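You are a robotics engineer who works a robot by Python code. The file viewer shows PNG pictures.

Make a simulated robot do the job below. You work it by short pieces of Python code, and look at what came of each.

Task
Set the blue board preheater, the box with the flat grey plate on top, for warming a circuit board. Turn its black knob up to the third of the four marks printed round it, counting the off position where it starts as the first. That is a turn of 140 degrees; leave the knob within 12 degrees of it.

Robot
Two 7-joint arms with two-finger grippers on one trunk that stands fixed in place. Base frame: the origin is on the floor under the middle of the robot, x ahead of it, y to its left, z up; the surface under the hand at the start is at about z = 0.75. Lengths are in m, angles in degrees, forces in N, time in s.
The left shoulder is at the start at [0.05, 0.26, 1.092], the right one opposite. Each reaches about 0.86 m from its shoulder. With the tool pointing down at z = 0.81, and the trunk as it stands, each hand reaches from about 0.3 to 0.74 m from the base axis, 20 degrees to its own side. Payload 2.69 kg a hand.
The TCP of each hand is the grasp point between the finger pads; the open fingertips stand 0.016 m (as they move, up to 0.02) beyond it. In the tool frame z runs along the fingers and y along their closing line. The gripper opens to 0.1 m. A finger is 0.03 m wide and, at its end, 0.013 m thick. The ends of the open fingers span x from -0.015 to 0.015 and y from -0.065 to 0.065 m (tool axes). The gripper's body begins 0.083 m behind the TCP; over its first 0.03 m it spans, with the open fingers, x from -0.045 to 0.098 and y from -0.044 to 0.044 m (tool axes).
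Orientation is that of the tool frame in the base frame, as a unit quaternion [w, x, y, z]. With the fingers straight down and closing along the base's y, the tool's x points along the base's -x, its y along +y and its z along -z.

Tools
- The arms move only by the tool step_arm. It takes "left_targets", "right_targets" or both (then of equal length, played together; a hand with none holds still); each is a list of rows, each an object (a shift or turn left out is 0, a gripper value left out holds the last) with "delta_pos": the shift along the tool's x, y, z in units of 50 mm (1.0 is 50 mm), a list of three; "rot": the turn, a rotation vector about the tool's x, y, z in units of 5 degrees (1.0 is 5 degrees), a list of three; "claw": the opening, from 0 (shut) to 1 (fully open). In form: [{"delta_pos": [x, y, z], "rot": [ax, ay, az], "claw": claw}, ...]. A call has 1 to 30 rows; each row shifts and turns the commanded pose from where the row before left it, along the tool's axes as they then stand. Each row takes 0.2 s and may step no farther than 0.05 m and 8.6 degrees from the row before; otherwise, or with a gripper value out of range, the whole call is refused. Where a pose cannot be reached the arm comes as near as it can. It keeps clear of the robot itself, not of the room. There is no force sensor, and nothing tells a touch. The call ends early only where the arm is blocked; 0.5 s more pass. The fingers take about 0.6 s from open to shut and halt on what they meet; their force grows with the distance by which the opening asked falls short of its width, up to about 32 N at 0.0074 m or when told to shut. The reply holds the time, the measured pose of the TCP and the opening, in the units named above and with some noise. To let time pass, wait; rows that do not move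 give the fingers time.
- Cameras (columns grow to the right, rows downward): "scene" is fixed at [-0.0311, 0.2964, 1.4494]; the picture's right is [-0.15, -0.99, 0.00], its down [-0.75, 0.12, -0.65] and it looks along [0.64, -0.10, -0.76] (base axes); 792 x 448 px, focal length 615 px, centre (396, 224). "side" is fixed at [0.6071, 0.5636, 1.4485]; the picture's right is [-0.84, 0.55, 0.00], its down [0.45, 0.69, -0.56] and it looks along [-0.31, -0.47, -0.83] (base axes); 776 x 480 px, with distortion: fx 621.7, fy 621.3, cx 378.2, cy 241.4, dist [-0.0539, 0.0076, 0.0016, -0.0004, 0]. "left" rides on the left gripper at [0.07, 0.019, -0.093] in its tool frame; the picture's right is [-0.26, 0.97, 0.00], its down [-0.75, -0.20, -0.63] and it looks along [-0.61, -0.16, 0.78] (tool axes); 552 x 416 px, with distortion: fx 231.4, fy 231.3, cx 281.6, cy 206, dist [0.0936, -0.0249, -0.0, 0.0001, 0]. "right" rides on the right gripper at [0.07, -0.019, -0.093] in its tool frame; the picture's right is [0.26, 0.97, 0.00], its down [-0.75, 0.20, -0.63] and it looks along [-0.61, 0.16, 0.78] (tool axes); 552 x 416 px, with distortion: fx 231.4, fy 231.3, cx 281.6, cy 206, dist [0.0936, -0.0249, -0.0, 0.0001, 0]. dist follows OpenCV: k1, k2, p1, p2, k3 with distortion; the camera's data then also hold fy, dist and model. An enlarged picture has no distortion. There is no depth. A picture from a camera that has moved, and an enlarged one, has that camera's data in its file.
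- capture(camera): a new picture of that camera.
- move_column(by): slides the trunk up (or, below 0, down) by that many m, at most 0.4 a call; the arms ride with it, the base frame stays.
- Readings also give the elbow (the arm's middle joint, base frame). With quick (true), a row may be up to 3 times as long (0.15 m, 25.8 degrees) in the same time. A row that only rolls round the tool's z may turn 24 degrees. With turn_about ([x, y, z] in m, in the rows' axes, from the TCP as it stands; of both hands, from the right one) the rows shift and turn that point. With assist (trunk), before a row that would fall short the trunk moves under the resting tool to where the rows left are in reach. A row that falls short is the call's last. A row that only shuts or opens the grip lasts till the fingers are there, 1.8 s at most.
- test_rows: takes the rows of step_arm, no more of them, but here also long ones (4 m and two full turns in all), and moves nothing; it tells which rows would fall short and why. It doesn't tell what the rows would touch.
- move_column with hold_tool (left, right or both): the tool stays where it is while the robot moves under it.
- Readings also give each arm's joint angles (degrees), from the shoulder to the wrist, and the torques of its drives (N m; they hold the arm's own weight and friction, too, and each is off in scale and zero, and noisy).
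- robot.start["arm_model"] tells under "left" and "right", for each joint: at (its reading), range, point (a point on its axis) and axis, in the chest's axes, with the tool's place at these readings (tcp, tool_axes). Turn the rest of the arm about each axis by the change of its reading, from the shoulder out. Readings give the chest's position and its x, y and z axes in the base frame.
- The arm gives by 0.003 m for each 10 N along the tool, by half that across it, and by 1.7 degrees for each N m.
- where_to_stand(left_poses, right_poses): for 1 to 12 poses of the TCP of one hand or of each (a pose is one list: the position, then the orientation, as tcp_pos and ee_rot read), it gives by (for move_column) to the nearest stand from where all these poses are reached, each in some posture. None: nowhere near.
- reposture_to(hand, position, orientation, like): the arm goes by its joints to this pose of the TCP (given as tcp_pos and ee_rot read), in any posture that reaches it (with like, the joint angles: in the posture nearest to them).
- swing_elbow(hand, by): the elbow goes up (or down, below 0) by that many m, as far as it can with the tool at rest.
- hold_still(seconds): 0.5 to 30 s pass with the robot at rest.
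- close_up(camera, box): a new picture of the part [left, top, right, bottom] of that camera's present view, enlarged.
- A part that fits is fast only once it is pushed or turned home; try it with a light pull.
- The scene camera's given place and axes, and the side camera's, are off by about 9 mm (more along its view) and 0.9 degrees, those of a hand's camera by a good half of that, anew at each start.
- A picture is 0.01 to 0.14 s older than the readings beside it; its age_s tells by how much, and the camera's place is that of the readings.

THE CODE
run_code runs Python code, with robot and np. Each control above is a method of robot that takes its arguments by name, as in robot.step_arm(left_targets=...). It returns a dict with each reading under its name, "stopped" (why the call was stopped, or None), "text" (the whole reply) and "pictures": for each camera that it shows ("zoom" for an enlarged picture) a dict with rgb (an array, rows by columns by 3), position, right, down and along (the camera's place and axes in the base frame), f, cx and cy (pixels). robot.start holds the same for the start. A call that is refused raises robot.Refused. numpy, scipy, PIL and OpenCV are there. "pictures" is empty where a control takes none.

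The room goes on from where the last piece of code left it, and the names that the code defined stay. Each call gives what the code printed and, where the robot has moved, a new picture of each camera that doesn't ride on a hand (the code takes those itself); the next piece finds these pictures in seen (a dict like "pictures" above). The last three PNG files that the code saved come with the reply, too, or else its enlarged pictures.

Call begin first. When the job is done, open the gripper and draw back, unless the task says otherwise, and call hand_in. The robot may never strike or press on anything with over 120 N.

Request:
begin()

```text
The code runs in /workdir/runs/start0.
time: 0.0
left_tcp_pos: [0.3561, 0.3886, 1.0022]
left_ee_rot: [-0.001, -0.001, 1.0, -0.001]
left_finger_gap: 0.0999
left_joint angles: [-10.5, 110.6, 22.1, 121.7, 112.7, -88.2, 37.2]
left_joint torques: [9.56, 7.81, 6.25, -3.26, 0.0, -0.09, -0.07]
left_elbow: [0.091, 0.5668, 1.2109]
right_tcp_pos: [0.4419, 0.0455, 0.9833]
right_ee_rot: [-0.001, -0.001, 1.0, 0.0]
right_finger_gap: 0.0998
right_joint angles: [100.4, 4.6, -86.0, 85.0, -80.1, 95.6, -98.7]
right_joint torques: [16.12, -0.6, 4.96, 1.08, -0.26, -0.37, -0.17]
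right_elbow: [0.3768, -0.2657, 1.1515]
trunk travel left (down, up): [-0.15, 0.173]
chest position: [0.0007, -0.0002, 1.0916]
chest axes: [[1.0, 0.0, 0.0], [0.0, 1.0, 0.0], [0.0, 0.0, 1.0]]
at 0 s; pictures: scene, side
```

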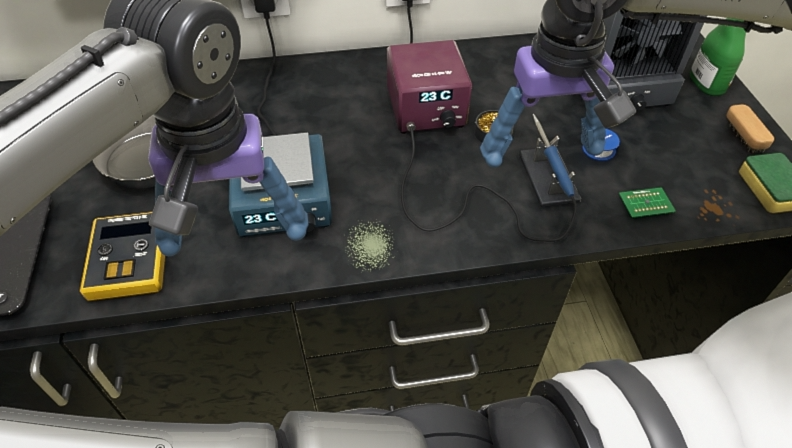

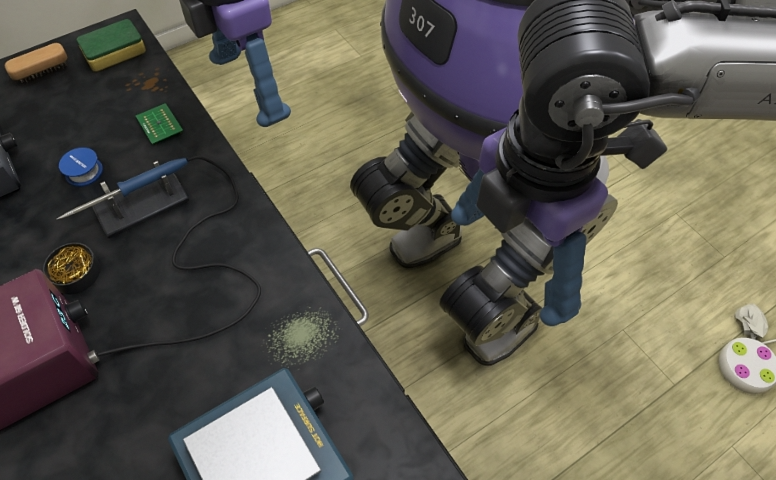

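```python
from PIL import Image
def save(p,name): Image.fromarray(p['rgb']).save(name)
print(robot.start['arm_model'])
for k,v in robot.start['pictures'].items(): print(k,{a:b for a,b in v.items() if a!='rgb'})
r=robot.capture(camera='left'); print(r['text']); pl=r['pictures']['left']; save(pl,'l.png')
print({a:b for a,b in pl.items() if a!='rgb'})
r=robot.close_up(camera='scene',box=[220,120,360,260]); save(r['pictures']['zoom'],'z1.png')
r=robot.close_up(camera='side',box=[240,360,360,460]); save(r['pictures']['zoom'],'z2.png')
```

```text
{'left': {'at': [-10.52, 110.57, 22.06, 121.66, 112.74, -88.19, 37.25], 'range': [[-66.0, 170.0], [-23.0, 147.0], [-147.0, 147.0], [2.0, 144.0], [-164.0, 164.0], [-115.0, 115.0], [-172.0, 172.0]], 'point': [[0.05, 0.1914, 0.0], [0.05, 0.26, 0.0], [0.0564, 0.3527, 0.0342], [0.0907, 0.5663, 0.1175], [0.1836, 0.5191, 0.122], [0.3569, 0.3877, 0.1153], [0.3569, 0.3877, 0.0603]], 'axis': [[0.0, -1.0, 0.0], [0.9832, 0.0, -0.1826], [-0.0641, -0.9363, -0.3454], [0.2108, 0.3256, -0.9217], [-0.7966, 0.6037, 0.0311], [-0.604, -0.797, -0.0002], [-0.0005, 0.0001, 1.0]], 'slides': [False, False, False, False, False, False, False], 'tcp': [0.357, 0.3877, -0.0897], 'tool_axes': [[-1.0, -0.0015, -0.0005], [-0.0015, 1.0, -0.0001], [0.0005, -0.0001, -1.0]]}, 'right': {'at': [100.37, 4.57, -86.03, 84.99, -80.07, 95.61, -98.73], 'range': [[-66.0, 170.0], [-23.0, 147.0], [-147.0, 147.0], [2.0, 144.0], [-164.0, 164.0], [-115.0, 115.0], [-172.0, 172.0]], 'point': [[0.05, -0.1914, 0.0], [0.05, -0.26, 0.0], [0.1471, -0.2679, 0.0178], [0.3749, -0.2664, 0.0608], [0.4098, -0.169, 0.0743], [0.4427, 0.045, 0.0956], [0.4427, 0.045, 0.0406]], 'axis': [[0.0, -1.0, 0.0], [0.1799, 0.0, -0.9837], [0.9805, -0.0797, 0.1794], [-0.1849, -0.0691, 0.9803], [0.1511, 0.9837, 0.0978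], [-0.9884, 0.1519, 0.0002], [-0.0002, 0.0001, -1.0]], 'slides': [False, False, False, False, False, False, False], 'tcp': [0.4427, 0.045, -0.1094], 'tool_axes': [[-1.0, 0.0, 0.0002], [0.0, 1.0, 0.0001], [-0.0002, 0.0001, -1.0]]}}
scene {'position': array([-0.0311,  0.2964,  1.4494]), 'right': array([-0.1531, -0.9882,  0.    ]), 'down': array([-0.7535,  0.1167, -0.647 ]), 'along': array([ 0.6394, -0.099 , -0.7625]), 'f': 615.4, 'cx': 396.0, 'cy': 224.0, 'age_s': 0.025}
right {'position': array([0.3726, 0.0269, 1.0749]), 'right': array([-2.578e-01,  9.662e-01, -7.000e-04]), 'down': array([0.7511, 0.2009, 0.629 ]), 'along': array([ 0.6079,  0.1617, -0.7774]), 'f': 231.4, 'cx': 281.6, 'cy': 206.0, 'fy': 231.3, 'dist': array([ 0.0936, -0.0249, -0.    ,  0.0001,  0.    ]), 'model': 'radial', 'age_s': 0.037}
left {'position': array([0.2864, 0.4051, 1.095 ]), 'right': array([2.583e-01, 9.661e-01, 1.000e-04]), 'down': array([ 0.7499, -0.2004,  0.6305]), 'along': array([ 0.6091, -0.1628, -0.7762]), 'f': 231.4, 'cx': 281.6, 'cy': 206.0, 'fy': 231.3, 'dist': array([ 0.0936, -0.0249, -0.    ,  0.0001,  0.    ]), 'model': 'radial', 'age_s': 0.042}
side {'position': array([0.6071, 0.5636, 1.4485]), 'right': array([-0.8379,  0.5458,  0.    ]), 'down': array([ 0.4526,  0.6948, -0.559 ]), 'along': array([-0.3051, -0.4684, -0.8292]), 'f': 621.7, 'cx': 378.2, 'cy': 241.4, 'fy': 621.3, 'dist': array([-0.0539,  0.0076,  0.0016, -0.0004,  0.    ]), 'model': 'radial', 'age_s': 0.048}
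taken
{'position': array([0.2864, 0.4051, 1.095 ]), 'right': array([2.583e-01, 9.661e-01, 1.000e-04]), 'down': array([ 0.7499, -0.2004,  0.6305]), 'along': array([ 0.6091, -0.1628, -0.7762]), 'f': 231.4, 'cx': 281.6, 'cy': 206.0, 'fy': 231.3, 'dist': array([ 0.0936, -0.0249, -0.    ,  0.0001,  0.    ]), 'model': 'radial', 'age_s': 0.042}
at 0 s; pictures: l.png, z1.png, z2.png
```

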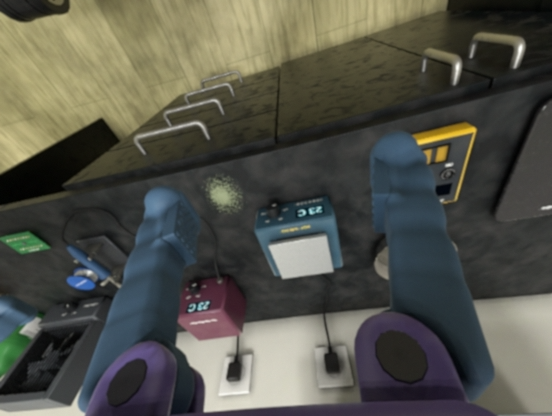

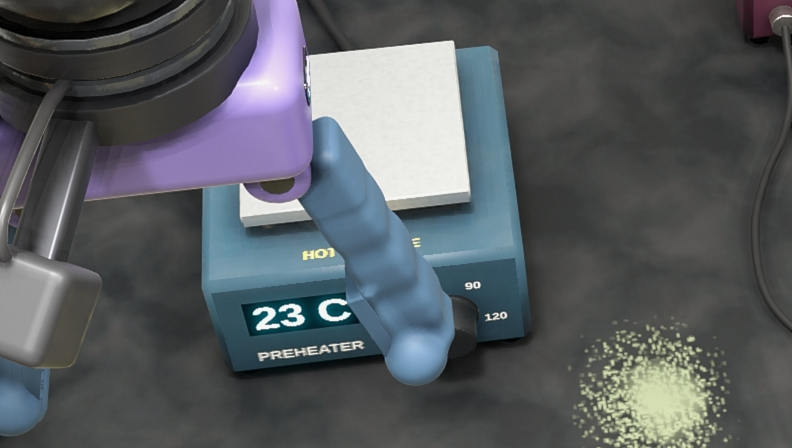

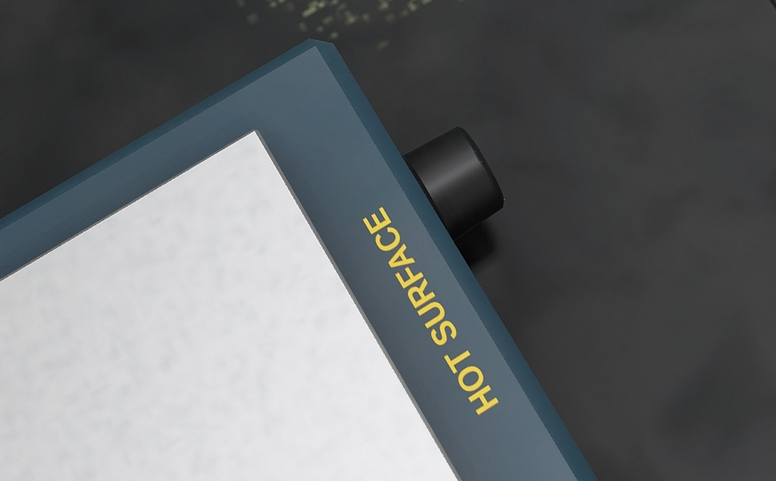

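```python
r=robot.close_up(camera='left',box=[245,185,345,260]); zl=r['pictures']['zoom']; save(zl,'z1.png')
print({a:b for a,b in zl.items() if a!='rgb'}, zl['rgb'].shape)
r=robot.close_up(camera='side',box=[240,360,360,460]); zs=r['pictures']['zoom']; 
print({a:b for a,b in zs.items() if a!='rgb'}, zs['rgb'].shape)
r=robot.close_up(camera='scene',box=[220,120,360,260]); zc=r['pictures']['zoom']; 
print({a:b for a,b in zc.items() if a!='rgb'}, zc['rgb'].shape)
```

```text
{'position': array([0.2864, 0.4051, 1.095 ]), 'right': array([2.583e-01, 9.661e-01, 1.000e-04]), 'down': array([ 0.7499, -0.2004,  0.6305]), 'along': array([ 0.6091, -0.1628, -0.7762]), 'f': 1284.0, 'cx': 202.6, 'cy': 117.7, 'age_s': 0.042} (417, 552, 3)
{'position': array([0.6071, 0.5636, 1.4485]), 'right': array([-0.8379,  0.5458,  0.    ]), 'down': array([ 0.4526,  0.6948, -0.559 ]), 'along': array([-0.3051, -0.4684, -0.8292]), 'f': 2945.8, 'cx': 761.1, 'cy': -563.1, 'age_s': 0.048} (481, 776, 3)
{'position': array([-0.0311,  0.2964,  1.4494]), 'right': array([-0.1531, -0.9882,  0.    ]), 'down': array([-0.7535,  0.1167, -0.647 ]), 'along': array([ 0.6394, -0.099 , -0.7625]), 'f': 1969.4, 'cx': 735.2, 'cy': 332.8, 'age_s': 0.025} (448, 792, 3)
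at 0 s; pictures: z1.png
```

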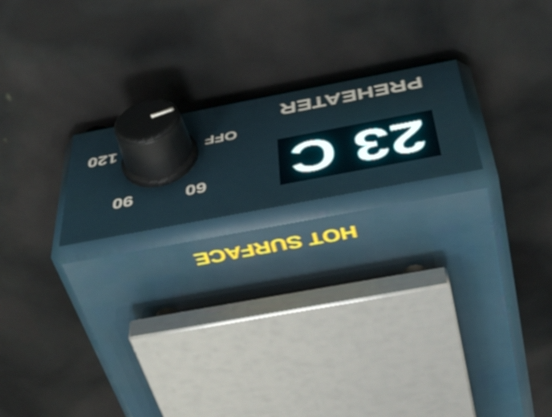

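```python
import cv2
from scipy.spatial.transform import Rotation as Rot
np.set_printoptions(precision=4,suppress=True)
def ray(p,u,v):
    if 'dist' in p:
        K=np.array([[p['f'],0,p['cx']],[0,p['fy'],p['cy']],[0,0,1.]])
        x,y=cv2.undistortPoints(np.array([[[u,v]]],float),K,np.array(p['dist'],float))[0,0]
    else: x,y=(u-p['cx'])/p['f'],(v-p['cy'])/p['f']
    d=p['along']+x*p['right']+y*p['down']; return np.array(p['position']),d/np.linalg.norm(d)
def tri(*obs):
    A=np.zeros((3,3));b=np.zeros(3);rs=[ray(*o) for o in obs]
    for o,d in rs:
        M=np.eye(3)-np.outer(d,d);A+=M;b+=M@o
    X=np.linalg.solve(A,b)
    return X,[round(float(np.linalg.norm(np.cross(X-o,d))),4) for o,d in rs]
def proj(p,X):
    d=np.array(X)-p['position'];x=d@p['right']/(d@p['along']);y=d@p['down']/(d@p['along'])
    if 'dist' in p:
        k=p['dist'];r2=x*x+y*y;s=1+k[0]*r2+k[1]*r2*r2;x*=s;y*=s
    return np.array([p['cx']+p['f']*x,p['cy']+p.get('fy',p['f'])*y])
def onz(p,u,v,z):
    o,d=ray(p,u,v);return o+d*(z-o[2])/d[2]
print('plate front right',tri((zl,130,322),(zs,256,130),(zc,469,193)))
print('plate front left',tri((zl,444,268),(zc,241,217)))
print('90',tri((zl,122,202),(zc,473,286)))
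print('120',tri((zl,101,161),(zc,496,316)))
print('knob face',tri((zl,149,117),(zs,482,165)))
print('text H',tri((zl,352,233),(zs,487,405),(zc,307,255)))
print('text E',tri((zl,198,259),(zs,375,217),(zc,417,243)))
print('P',tri((zl,418,83),(zc,263,357)))
print('R',tri((zl,286,108),(zc,359,345)))
```

```text
plate front right (array([0.57  , 0.3124, 0.8373]), [0.009, 0.003, 0.0086])
plate front left (array([0.5256, 0.4053, 0.8801]), [0.0078, 0.0078])
90 (array([0.5173, 0.321 , 0.8379]), [0.0047, 0.0047])
120 (array([0.5165, 0.3136, 0.8189]), [0.0044, 0.0044])
knob face (array([0.5285, 0.323 , 0.7805]), [0.0001, 0.0001])
text H (array([0.5577, 0.3847, 0.8257]), [0.0074, 0.0012, 0.0068])
text E (array([0.5572, 0.3375, 0.8259]), [0.0076, 0.002, 0.0071])
P (array([0.4871, 0.4058, 0.847 ]), [0.0025, 0.0025])
R (array([0.5031, 0.3703, 0.8276]), [0.0035, 0.0035])
at 0 s; pictures: none, as the robot has not moved
```

```python
S=robot.start['pictures']
for u,v in [(100,327),(300,301),(500,273)]: print(onz(S['scene'],u,v,0.75))
for u,v in [(255,178),(405,395),(465,478)]: print(onz(S['side'],u,v,0.75))
for u,v in [(70,187),(276,146),(490,90)]: print(onz(S['left'],u,v,0.75))
def Rtool(pitch,roll,yaw=0):
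    # tool z along +x (yaw), pitched down; roll 0: camera (tool +x) up; roll about knob axis, + = clockwise seen from the robot
    R0=np.array([[0,0,1],[0,-1,0],[1,0,0.]]).T
    return Rot.from_euler('z',yaw,degrees=True)*Rot.from_euler('x',roll,degrees=True)*Rot.from_euler('y',pitch,degrees=True)*Rot.from_matrix(R0)
def q(R): x=R.as_quat(); return [float(x[3]),*map(float,x[:3])]
def fromq(a): return Rot.from_quat([a[1],a[2],a[3],a[0]])
print(Rtool(0,0).as_matrix(), Rtool(90,0).as_matrix())
for pitch in (0,15,30):
  for roll in (-70,0,70):
    print(pitch,roll,robot.where_to_stand(left_poses=[[0.53,0.32,0.785]+q(Rtool(pitch,roll))])['text'])
```

```text
[0.4403 0.6143 0.75  ]
[0.4407 0.3542 0.75  ]
[0.4445 0.0758 0.75  ]
[ 0.4397 -0.0228  0.75  ]
[0.4417 0.3668 0.75  ]
[0.4401 0.4799 0.75  ]
[ 0.4232 -0.0061  0.75  ]
[0.4369 0.3557 0.75  ]
[0.439  0.6455 0.75  ]
[[ 0.  0.  1.]
 [ 0. -1.  0.]
 [ 1.  0.  0.]] [[ 1.  0.  0.]
 [ 0. -1.  0.]
 [ 0.  0. -1.]]
0 -70 by: 0.0
0 0 by: 0.0
0 70 by: 0.0
15 -70 by: 0.0
15 0 by: 0.0
15 70 by: 0.0
30 -70 by: 0.0
30 0 by: 0.0
30 70 by: 0.0
at 0 s; pictures: scene, side
```

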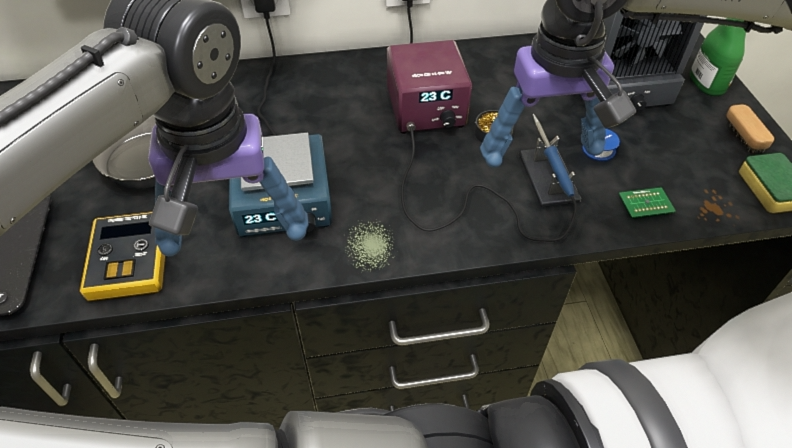

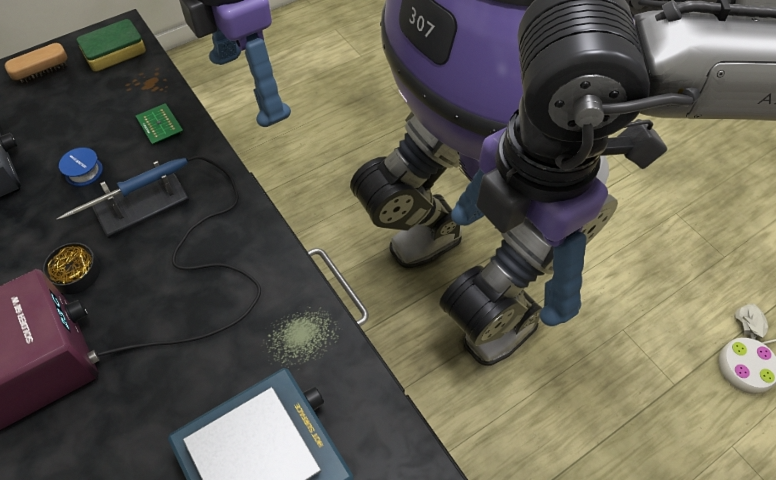

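```python
from scipy.optimize import least_squares
M=robot.start['arm_model']['left']
chest=np.array([0.0007,-0.0002,1.0916])
def fk(j,ch=None):
    ch=chest if ch is None else ch
    R=np.eye(3);t=np.zeros(3);pts=[]
    for i in range(7):
        a=np.array(M['axis'][i]);p=np.array(M['point'][i])
        pts.append(R@p+t+ch)
        Ri=Rot.from_rotvec(a/np.linalg.norm(a)*np.radians(j[i]-M['at'][i])).as_matrix()
        t=R@(p-Ri@p)+t;R=R@Ri
    return R@np.array(M['tcp'])+t+ch, Rot.from_matrix(R@np.array(M['tool_axes']).T), np.array(pts)
lo,hi=np.array(M['range']).T
def ik(P,R,j0,w=1e-4):
    def f(j):
        p,r,_=fk(j);return np.r_[(p-P)*10,(r*R.inv()).as_rotvec(),w*(j-j0)]
    s=least_squares(f,np.clip(j0,lo+1,hi-1),bounds=(lo,hi));return s.x,np.linalg.norm(s.fun[:6])
rng=np.random.default_rng(0)
out=[]
for k in range(30):
    j,e=ik(np.array([0.53,0.32,0.785]),Rtool(25,0),rng.uniform(lo,hi))
    if e<0.01: out.append(j)
for j in sorted(out,key=lambda j:j[1]): print(j.round(0),fk(j)[2][3].round(3))
print(robot.start.keys())
```

```text
[  5. -23.  29. 117.  17. -57. 137.] [0.093 0.14  0.787]
[   5.  -23.   29.  117. -163.   57.  -43.] [0.093 0.14  0.787]
[  5. -23.  29. 117.  17. -57. 137.] [0.093 0.14  0.787]
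[  -1.  -12.   19.  117. -164.   53.  -28.] [0.066 0.2   0.767]
[  -1.  -11.   19.  117. -164.   53.  -28.] [0.066 0.201 0.767]
[  -1.  -11.   18.  117. -164.   53.  -27.] [0.064 0.205 0.766]
[  -1.  -10.   18.  117. -164.   53.  -27.] [0.064 0.206 0.766]
[  -1.  -10.   18.  117. -164.   53.  -27.] [0.064 0.206 0.766]
[  -1.  -10.   18.  117. -164.   53.  -27.] [0.064 0.207 0.766]
[ -4.   4.   9. 117.  13. -49. 172.] [0.045 0.284 0.762]
[   0.   44.  -21.  117.   -3.  -45. -130.] [0.07  0.484 0.85 ]
[   2.   47.  -23.  117.   -5.  -45. -126.] [0.076 0.495 0.86 ]
[  99.   54. -147.  117.  -17.  -59.  -50.] [0.255 0.519 1.107]
[  15.   59.  -44.  117.  -10.  -47. -105.] [0.113 0.536 0.921]
[ 61.  66. -99. 117. 164.  53. 104.] [0.18  0.554 1.016]
[ 57.  67. -95. 117. 164.  52. 102.] [0.175 0.555 1.009]
[ 53.  67. -90. 117. -15. -52. -80.] [0.17  0.555 1.003]
dict_keys(['stopped', 'text', 'time', 'left_tcp_pos', 'left_ee_rot', 'left_finger_gap', 'left_joint angles', 'left_joint torques', 'left_elbow', 'right_tcp_pos', 'right_ee_rot', 'right_finger_gap', 'right_joint angles', 'right_joint torques', 'right_elbow', 'trunk travel left (down, up)', 'chest position', 'chest axes', 'pictures', 'arm_model'])
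at 0 s; pictures: none, as the robot has not moved
```

```python
j0=np.array(robot.start['left_joint angles'])
Pv=np.array([0.45,0.33,0.92]);Rv=Rtool(40,0)
jv,e=ik(Pv,Rv,np.array([50,67,-85,125,-15,-52,-80.]),w=1e-3);print(jv,e)
for s in np.linspace(0,1,11):
    p,r,pts=fk(j0+(jv-j0)*s);print(round(s,1),p,r.apply([0,0,1]),'cam',p+r.apply([0.09,0.02,-0.093]),'el',pts[3],'wr',pts[5])
```

```text
[  65.0372   84.0722  -74.1641  141.0424   34.6675  -62.6581 -109.4678] 0.008103640100916633
0.0 [0.3577 0.3874 1.0022] [ 0.0016  0.0012 -1.    ] cam [0.2676 0.4074 1.0951] el [0.0914 0.566  1.2093] wr [0.3574 0.3872 1.2072]
0.1 [0.363  0.4119 0.9858] [ 0.08    0.052  -0.9954] cam [0.2729 0.4475 1.0738] el [0.0757 0.5724 1.1962] wr [0.3466 0.4012 1.1898]
0.2 [0.3685 0.43   0.9695] [ 0.1548  0.0954 -0.9833] cam [0.2843 0.4811 1.0558] el [0.0636 0.5778 1.1809] wr [0.3368 0.4104 1.171 ]
0.3 [0.3752 0.4411 0.9537] [ 0.2287  0.1296 -0.9648] cam [0.3025 0.5056 1.0416] el [0.0554 0.5823 1.1641] wr [0.3283 0.4146 1.1515]
0.4 [0.3837 0.4449 0.9393] [ 0.3042  0.1531 -0.9402] cam [0.3268 0.5182 1.0318] el [0.0514 0.5858 1.1467] wr [0.3213 0.4135 1.1321]
0.5 [0.3941 0.4412 0.9271] [ 0.3824  0.1646 -0.9092] cam [0.3556 0.5168 1.0269] el [0.0514 0.5882 1.1296] wr [0.3157 0.4075 1.1135]
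0.6 [0.4061 0.4304 0.9179] [ 0.4635  0.1627 -0.871 ] cam [0.3855 0.5002 1.0268] el [0.0553 0.5896 1.1135] wr [0.3111 0.3971 1.0965]
0.7 [0.4189 0.413  0.9125] [ 0.5462  0.1461 -0.8248] cam [0.4126 0.4686 1.0309] el [0.0628 0.5901 1.0992] wr [0.307  0.3831 1.0816]
0.8 [0.4314 0.3898 0.911 ] [ 0.6276  0.114  -0.7702] cam [0.4323 0.4236 1.0375] el [0.0734 0.5896 1.0876] wr [0.3028 0.3664 1.0689]
0.9 [0.4422 0.3617 0.9136] [ 0.7039  0.0658 -0.7072] cam [0.4408 0.369  1.0444] el [0.0864 0.5882 1.0791] wr [0.2979 0.3482 1.0586]
1.0 [0.45   0.3299 0.9198] [ 0.7707  0.0022 -0.6372] cam [0.4357 0.3099 1.0484] el [0.1013 0.586  1.0741] wr [0.292  0.3295 1.0505]
at 0 s; pictures: none, as the robot has not moved
```

```python
Pv=np.array([0.465,0.325,0.905]);Rv=Rtool(40,0)
jv,e=ik(Pv,Rv,np.array([50,70,-75,135,15,-52,-100.]),w=1e-3);print(jv,e)
r=robot.reposture_to(hand='left',position=Pv.tolist(),orientation=q(Rv),like=jv.tolist());print(r['text'])
last=r
r=robot.capture(camera='left');p1=r['pictures']['left'];save(p1,'l.png')
```

```text
[  58.3762   80.3287  -69.4077  137.9206   32.3687  -62.9466 -109.9057] 0.002991029906103831
time: 3.4
left_tcp_pos: [0.4656, 0.3248, 0.9048]
left_ee_rot: [-0.002, 0.906, -0.002, 0.424]
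left_finger_gap: 0.0999
left_joint angles: [55.3, 79.8, -65.9, 137.8, 32.5, -63.8, -110.8]
left_joint torques: [9.6, 4.23, 5.78, 2.08, -0.71, 0.13, -0.02]
left_elbow: [0.1177, 0.5824, 1.0568]
right_tcp_pos: [0.4419, 0.0456, 0.9836]
right_ee_rot: [-0.001, -0.001, 1.0, 0.0]
right_finger_gap: 0.0998
right_joint angles: [100.4, 4.6, -86.0, 85.0, -80.0, 95.6, -98.7]
right_joint torques: [15.94, -1.0, 4.86, 1.12, -0.31, -0.41, -0.17]
right_elbow: [0.3768, -0.2657, 1.1515]
trunk travel left (down, up): [-0.15, 0.173]
chest position: [0.0006, -0.0002, 1.0914]
chest axes: [[1.0, 0.0, 0.0001], [0.0, 1.0, 0.0], [-0.0001, 0.0, 1.0]]
at 3 s; pictures: scene, side, l.png
```

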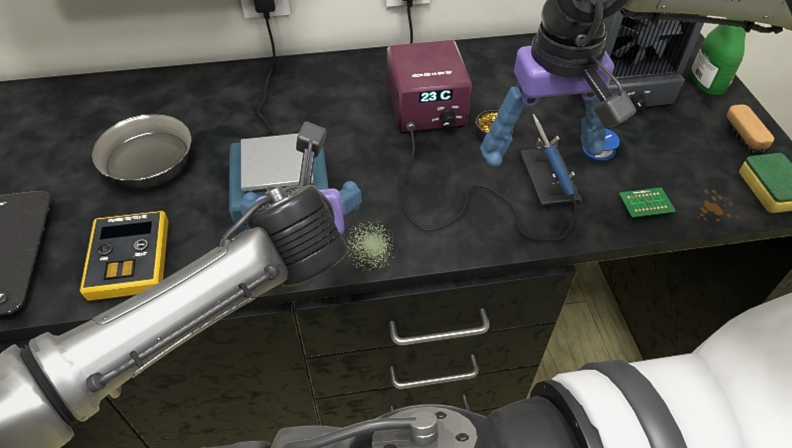

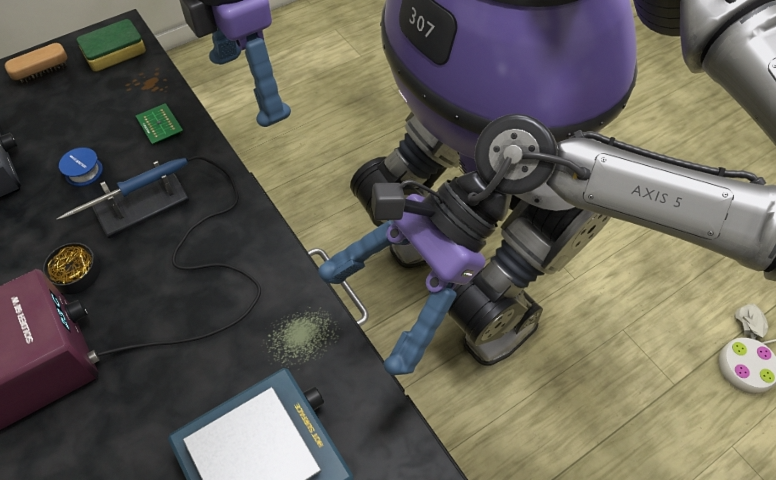

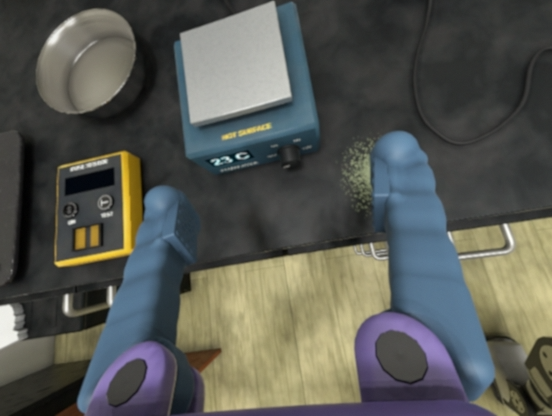

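```python
def pose(r=None):
    r=r or last
    return np.array(r['left_tcp_pos']),fromq(r['left_ee_rot'])
cmd=[Pv.copy(),Rv]
def rows_for(poses,start,claw=None):
    P0,R0=start;rows=[]
    for P,R in poses:
        row={'delta_pos':(R0.inv().apply(P-P0)/0.05).tolist(),'rot':(np.degrees((R0.inv()*R).as_rotvec())/5).tolist()}
        if claw is not None: row['claw']=claw
        rows.append(row);P0,R0=P,R
    return rows
def line(P,R,start,step=0.02,ang=5):
    P0,R0=start;rv=(R0.inv()*R).as_rotvec()
    n=max(1,int(np.ceil(max(np.linalg.norm(P-P0)/step,np.degrees(np.linalg.norm(rv))/ang))))
    return [(P0+(P-P0)*k/n,R0*Rot.from_rotvec(rv*k/n)) for k in range(1,n+1)]
def brief(r):
    P,R=pose(r);print('t',r['time'],'stop',r['stopped'],'P',P,'err mm',(P-cmd[0])*1000,'deg',np.degrees((R*cmd[1].inv()).as_rotvec()).round(1),'gap',r['left_finger_gap'],'\n j',r['left_joint angles'],'tq',r['left_joint torques'],'el',r['left_elbow'],'chest',r['chest position'])
def play(poses,claw=None):
    global last
    r=robot.step_arm(left_targets=rows_for(poses,cmd,claw));last=r
    cmd[0],cmd[1]=poses[-1][0].copy(),poses[-1][1];brief(r);return r
def go(P,R,claw=None,step=0.02,ang=5): return play(line(np.array(P,float),R,cmd,step,ang),claw)
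def zoom(X,half,name,cam='left'):
    p=robot.capture(camera=cam)['pictures'][cam];u,v=proj(p,X);h,w=p['rgb'].shape[:2]
    hv=half*h/w
    u=np.clip(u,half,w-half);v=np.clip(v,hv,h-hv)
    z=robot.close_up(camera=cam,box=[int(u-half),int(v-hv),int(u+half),int(v+hv)])['pictures']['zoom']
    if name: save(z,name)
    return z
z1=zoom([0.54,0.345,0.79],66,'z1.png')
go([0.45,0.325,0.83],Rtool(15,0))
z2=zoom([0.54,0.345,0.79],80,'z2.png')
p2=robot.capture(camera='left')['pictures']['left'];save(p2,'l.png')
```

```text
t 4.8 stop None P [0.4485 0.3247 0.8289] err mm [-1.5 -0.3 -1.1] deg [-0.2  0.   0.3] gap 0.0999 
 j [31.4, 76.8, -76.5, 132.8, -36.0, -59.4, -72.9] tq [7.99, 7.01, 5.07, 5.64, -0.73, -0.3, -0.08] el [0.1043, 0.5769, 1.0147] chest [0.0007, -0.0003, 1.0914]
at 5 s; pictures: scene, side, z1.png, z2.png, l.png
```

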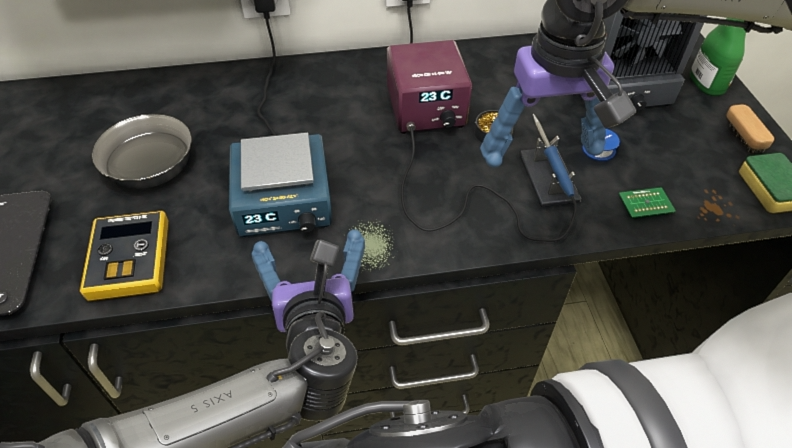

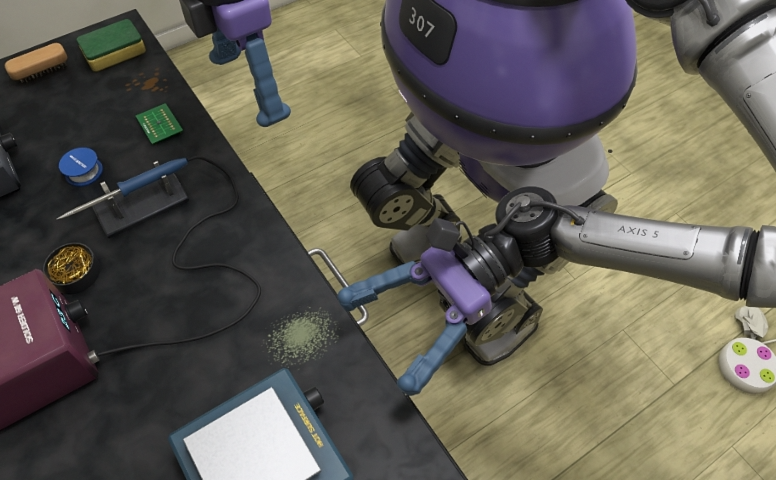

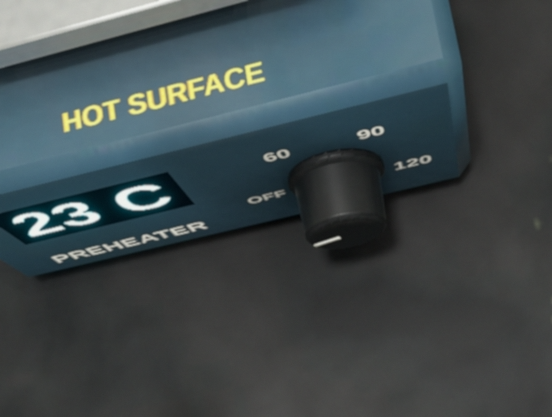

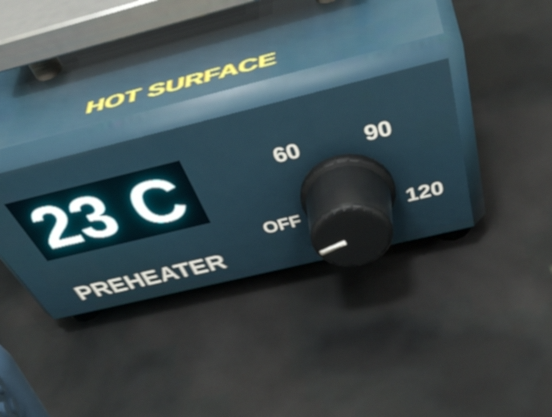

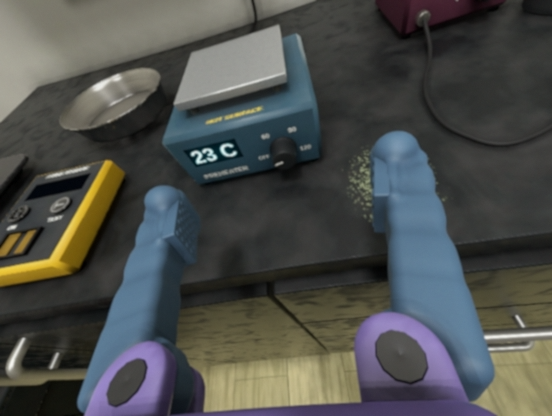

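```python
go([0.46,0.365,0.85],Rtool(18,-55))
z3=zoom([0.54,0.345,0.79],85,'z1.png')
go([0.46,0.295,0.85],Rtool(18,55),ang=7)
z4=zoom([0.54,0.345,0.79],85,'z2.png')
zc2=robot.close_up(camera='scene',box=[215,170,347,245])['pictures']['zoom'];save(zc2,'z3.png')
```

```text
t 7.5 stop None P [0.461  0.3638 0.8499] err mm [ 1.  -1.2 -0.1] deg [-0.3  0.   0. ] gap 0.0999 
 j [26.8, 88.6, -70.2, 125.0, -62.5, -36.2, 11.3] tq [7.42, 7.97, 5.43, 3.94, -0.43, -0.79, -0.1] el [0.0695, 0.5874, 1.0714] chest [0.0006, -0.0002, 1.0914]
t 11.1 stop None P [0.4596 0.2952 0.8506] err mm [-0.4  0.2  0.6] deg [-0.1  0.1  0. ] gap 0.0999 
 j [41.6, 61.3, -84.7, 132.8, -32.7, -87.7, -135.6] tq [9.96, 3.38, 4.75, 5.88, -0.95, -0.14, -0.03] el [0.169, 0.5405, 0.9603] chest [0.0006, -0.0002, 1.0912]
at 11 s; pictures: scene, side, z1.png, z2.png, z3.png
```

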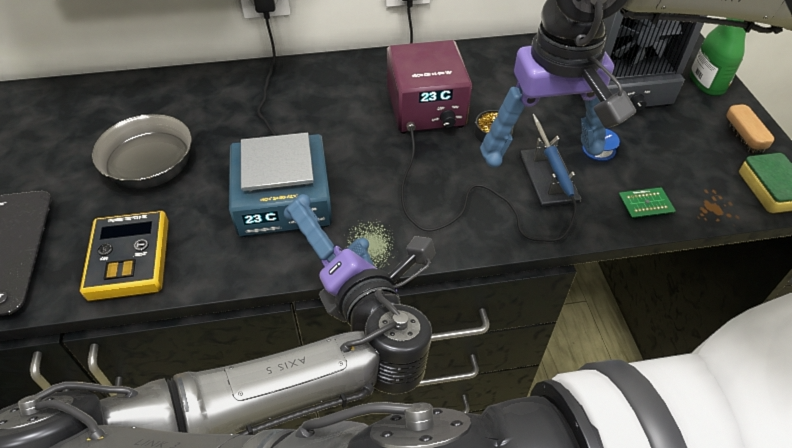

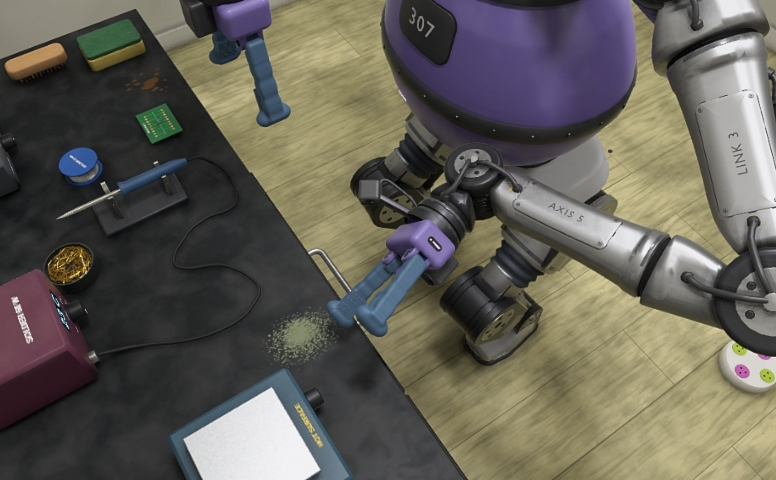

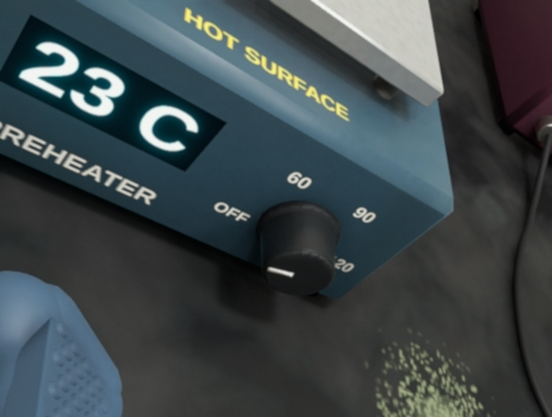

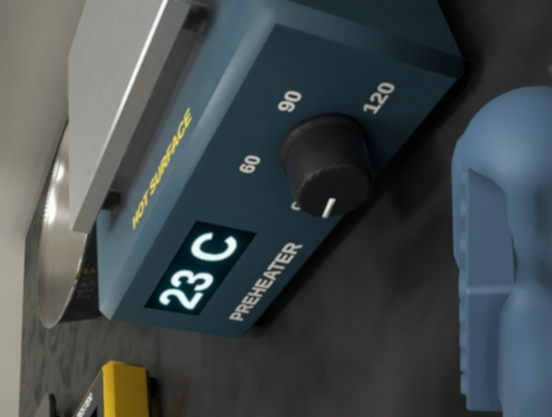

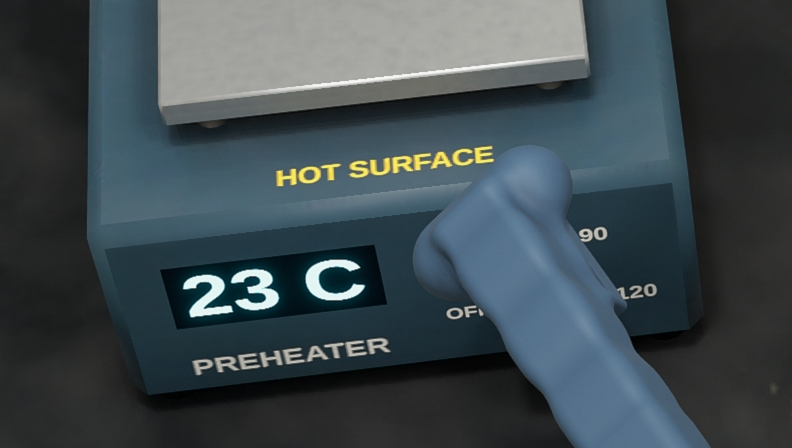

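```python
V=dict(zl=zl,z1=z1,z2=z2,z3=z3,z4=z4)
F={'60':dict(zl=(196,189),z1=(276,156),z2=(286,153),z3=(299,181),z4=(249,165)),
'90':dict(zl=(122,202),z1=(370,133),z2=(378,130),z3=(364,216),z4=(289,101)),
'120':dict(z1=(413,163),z2=(425,191),z4=(379,98)),
'OFF':dict(zl=(221,138),z1=(266,197),z2=(281,225),z3=(232,212)),
'pin':dict(zl=(151,116),z1=(341,238),z2=(346,243),z3=(294,275),z4=(332,198)),
'pout':dict(zl=(174,111),z1=(314,245),z2=(320,252),z3=(268,270),z4=(325,217)),
'dTR':dict(zl=(279,184),z1=(178,173),z2=(179,161),z3=(226,122),z4=(195,220)),
'dBR':dict(zl=(278,141),z1=(193,204),z2=(210,222),z3=(186,170),z4=(252,236)),
'dTL':dict(zl=(439,154),z2=(5,205),z3=(30,13),z4=(144,307)),
'dBL':dict(zl=(430,110),z2=(47,261),z4=(198,316)),
'fTR':dict(zl=(61,245),z1=(444,83),z2=(448,59),z4=(277,24))}
def corr(p,c):
    A=np.array([p['right'],p['down'],p['along']]).T
    B=A@Rot.from_rotvec(c[3:6]).as_matrix()
    o=dict(p);o['position']=p['position']+A@c[:3];o['right'],o['down'],o['along']=B.T;return o
names=list(F)
X0=np.array([tri(*[(V[k],*uv) for k,uv in F[n].items()])[0] for n in names])
def res(x):
    c=x[:6];X=x[6:].reshape(-1,3);o=[c[:3]/0.003,c[3:]/np.radians(0.4)]
    W={k:corr(V[k],c) for k in V}
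    for n,P in zip(names,X):
        for k,uv in F[n].items(): o.append((proj(W[k],P)-uv)/2.0)
    return np.concatenate(o)
s=least_squares(res,np.r_[np.zeros(6),X0.ravel()],x_scale=0.001);cc=s.x[:6];X=dict(zip(names,s.x[6:].reshape(-1,3)))
print(cc[:3],np.degrees(cc[3:]),'rms px',2*s.fun[6:].std())
for n,a in zip(names,X0): print(n,X[n],a)
pp=np.array([X[n] for n in names if n[0]!='p'])
print('yaw',np.degrees(np.arctan(-np.polyfit(pp[:,1],pp[:,0],1)[0])))
print(np.linalg.svd(pp-pp.mean(0))[2][2])
L=np.array([X[n] for n in ('OFF','60','90','120')])
A=np.c_[2*L[:,1:],np.ones(4)];so=np.linalg.lstsq(A,(L[:,1:]**2).sum(1),rcond=None)[0];print('centre',so[:2],np.sqrt(so[2]+so[:2]@so[:2]))
print(np.degrees(np.arctan2(-(L[:,1]-so[0]),L[:,2]-so[1])))
d=X['pout']-X['pin'];print(np.degrees(np.arctan2(-d[1],d[2])))
```

```text
[ 0.002  -0.0005 -0.004 ] [-0.2045  0.4206 -0.5903] rms px 1.9898275935518708
60 [0.5499 0.3379 0.7976] [0.5473 0.3389 0.7998]
90 [0.5499 0.3135 0.7978] [0.5475 0.3151 0.7994]
120 [0.5498 0.3048 0.7752] [0.5493 0.3082 0.777 ]
OFF [0.5503 0.346  0.7744] [0.5482 0.347  0.7762]
pin [0.5317 0.3272 0.7798] [0.5297 0.3289 0.7822]
pout [0.5322 0.3348 0.7777] [0.5302 0.3362 0.7804]
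dTR [0.5498 0.3644 0.8028] [0.547  0.3646 0.8055]
dBR [0.5493 0.3651 0.7824] [0.5465 0.3655 0.7858]
dTL [0.5503 0.4149 0.8021] [0.546  0.4125 0.8062]
dBL [0.5496 0.4142 0.7813] [0.5429 0.4093 0.7887]
fTR [0.5504 0.2938 0.8123] [0.5457 0.2951 0.8159]
yaw 0.11090348434893632
[ 0.9999  0.0015 -0.0111]
centre [0.3255 0.7802] 0.021323208089503814
[-105.7611  -35.3165   34.4058  103.6145]
-105.46842632921678
at 11 s; pictures: none, as the robot has not moved
```

```python
go([0.48,0.3255,0.82],Rtool(22,0),ang=6)
pf=robot.capture(camera='left')['pictures']['left']
zf=robot.close_up(camera='left',box=[120,175,240,275])['pictures']['zoom']
P,R=pose()
def overlay(z,segs,name,cal=True):
    im=z['rgb'].copy();zz=corr(z,cc) if cal else z
    for pts,col in segs:
        uv=np.array([proj(zz,p) for p in pts]);cv2.polylines(im,[(uv*16).astype(np.int32)],False,col,1,cv2.LINE_AA,4)
    Image.fromarray(im).save(name)
segs=[]
for zz in (-0.02,-0.01,0,0.01,0.02): segs.append(([P+R.apply([x,-0.05,zz]) for x in (-0.015,0.015)],(255,0,0) if zz==0 else (255,255,0)))
for x in (-0.015,0,0.015): segs.append(([P+R.apply([x,-0.05,zz]) for zz in (-0.02,0.02)],(255,255,0)))
overlay(zf,segs,'z1.png')
play([(cmd[0],cmd[1])],claw=0.38)
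zs2=zoom(cmd[0]+[0.02,0,-0.01],80,'z2.png',cam='side')
p3=robot.capture(camera='left')['pictures']['left'];save(p3,'l.png')
pc=corr(p2,cc)
for uv in [(230,272),(350,253),(520,231)]: print(onz(pc,*uv,0.75))
print(tri((corr(z2,cc),62,317),(corr(z4,cc),244,337),(corr(z1,cc),40,276)))
```

```text
t 13.5 stop None P [0.4807 0.3252 0.8204] err mm [ 0.7 -0.3  0.4] deg [-0.1  0.3 -0.1] gap 0.0999 
 j [35.3, 74.3, -72.8, 129.0, -19.5, -54.3, -83.0] tq [10.48, 6.06, 5.62, 5.54, -0.63, -0.06, -0.06] el [0.1174, 0.5713, 1.0065] chest [0.0007, -0.0002, 1.0912]
t 14.5 stop None P [0.4807 0.3252 0.8206] err mm [ 0.7 -0.3  0.6] deg [-0.1  0.3 -0.1] gap 0.0375 
 j [35.4, 74.3, -72.8, 129.0, -19.5, -54.3, -83.1] tq [10.01, 5.89, 5.42, 5.43, -0.74, -0.11, -0.05] el [0.1174, 0.5713, 1.0065] chest [0.0007, -0.0002, 1.0912]
[0.4487 0.3839 0.75  ]
[0.4492 0.2856 0.75  ]
[0.4485 0.1777 0.75  ]
(array([0.5493, 0.4224, 0.7582]), [0.0009, 0.0009, 0.0005])
at 15 s; pictures: scene, side, z1.png, z2.png, l.png
```

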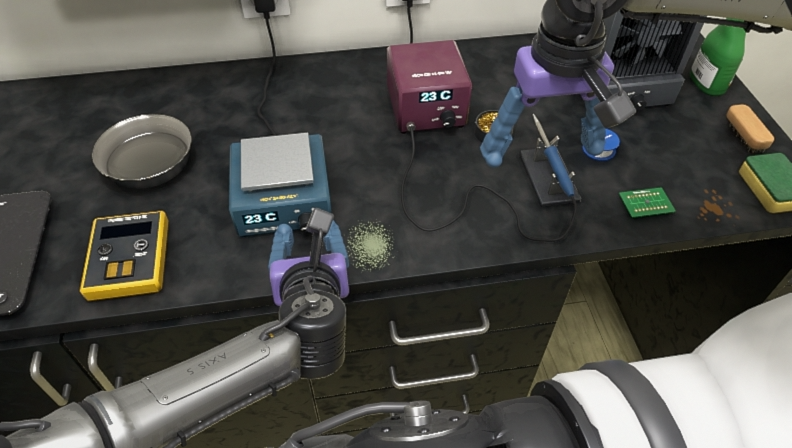

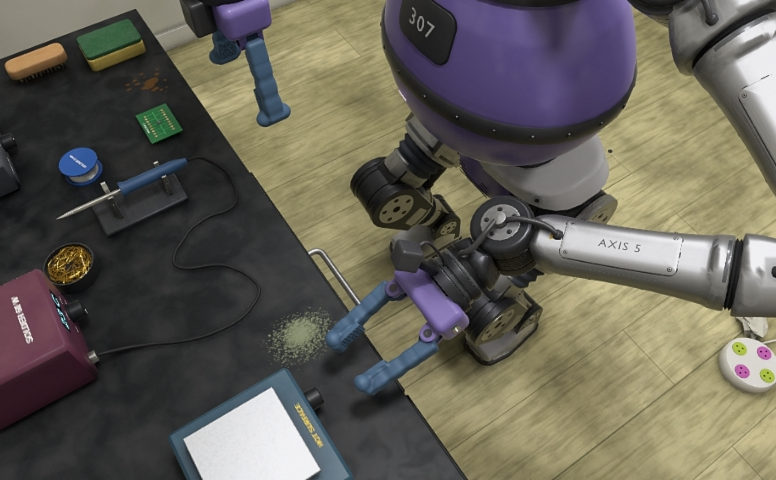

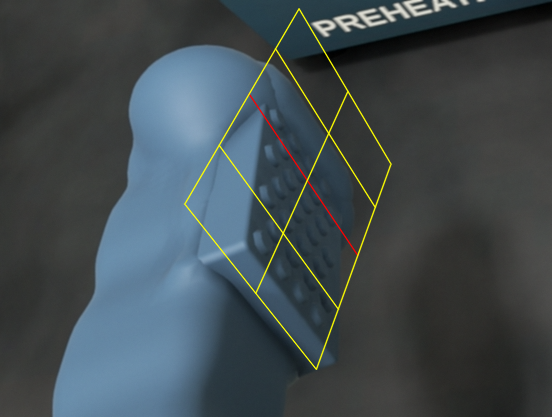

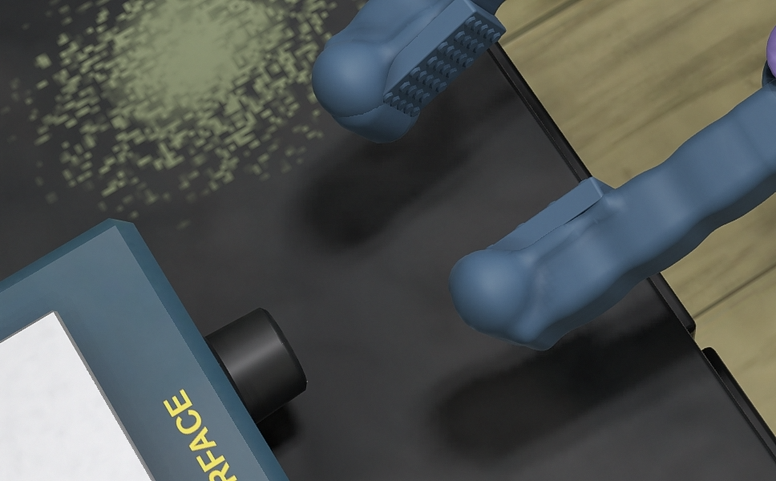

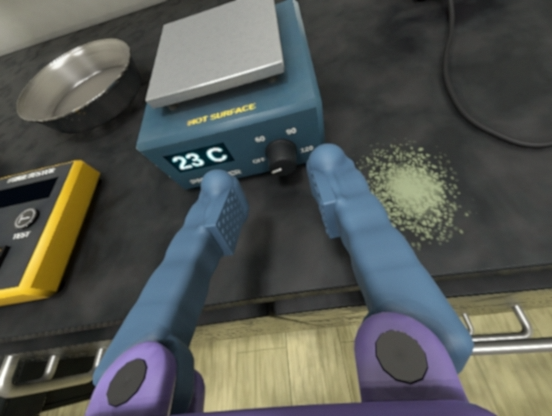

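```python
AX=np.array([0.0,0.3255,0.7805]);TILT=15
def kp(x,roll,up=0.003):
    return AX+np.array([x,0,0])+Rot.from_euler('x',roll,degrees=True).apply([0,0,up]),Rtool(TILT,roll)
go(*kp(0.495,0),step=0.012)
go(*kp(0.519,0),step=0.006)
K=np.array([0.535,0.3255,0.7805])
za=zoom(K,70,'z1.png')
zb=zoom(K,65,'z2.png',cam='side')
```

```text
t 15.8 stop None P [0.4956 0.3255 0.7838] err mm [0.6 0.  0.3] deg [-0.2 -0.   0. ] gap 0.0375 
 j [31.4, 68.4, -75.3, 119.7, -37.9, -54.1, -71.4] tq [9.64, 5.47, 5.23, 5.57, -0.6, -0.23, -0.06] el [0.1269, 0.5594, 0.9769] chest [0.0006, -0.0003, 1.0917]
t 17.3 stop None P [0.5186 0.324  0.7832] err mm [-0.4 -1.5 -0.3] deg [-0.3  0.1 -0. ] gap 0.0375 
 j [33.4, 65.9, -74.4, 116.1, -35.4, -51.8, -73.2] tq [11.61, 5.27, 5.61, 5.71, -0.65, -0.36, -0.09] el [0.1369, 0.551, 0.9677] chest [0.0006, -0.0002, 1.0916]
at 17 s; pictures: scene, side, z1.png, z2.png
```

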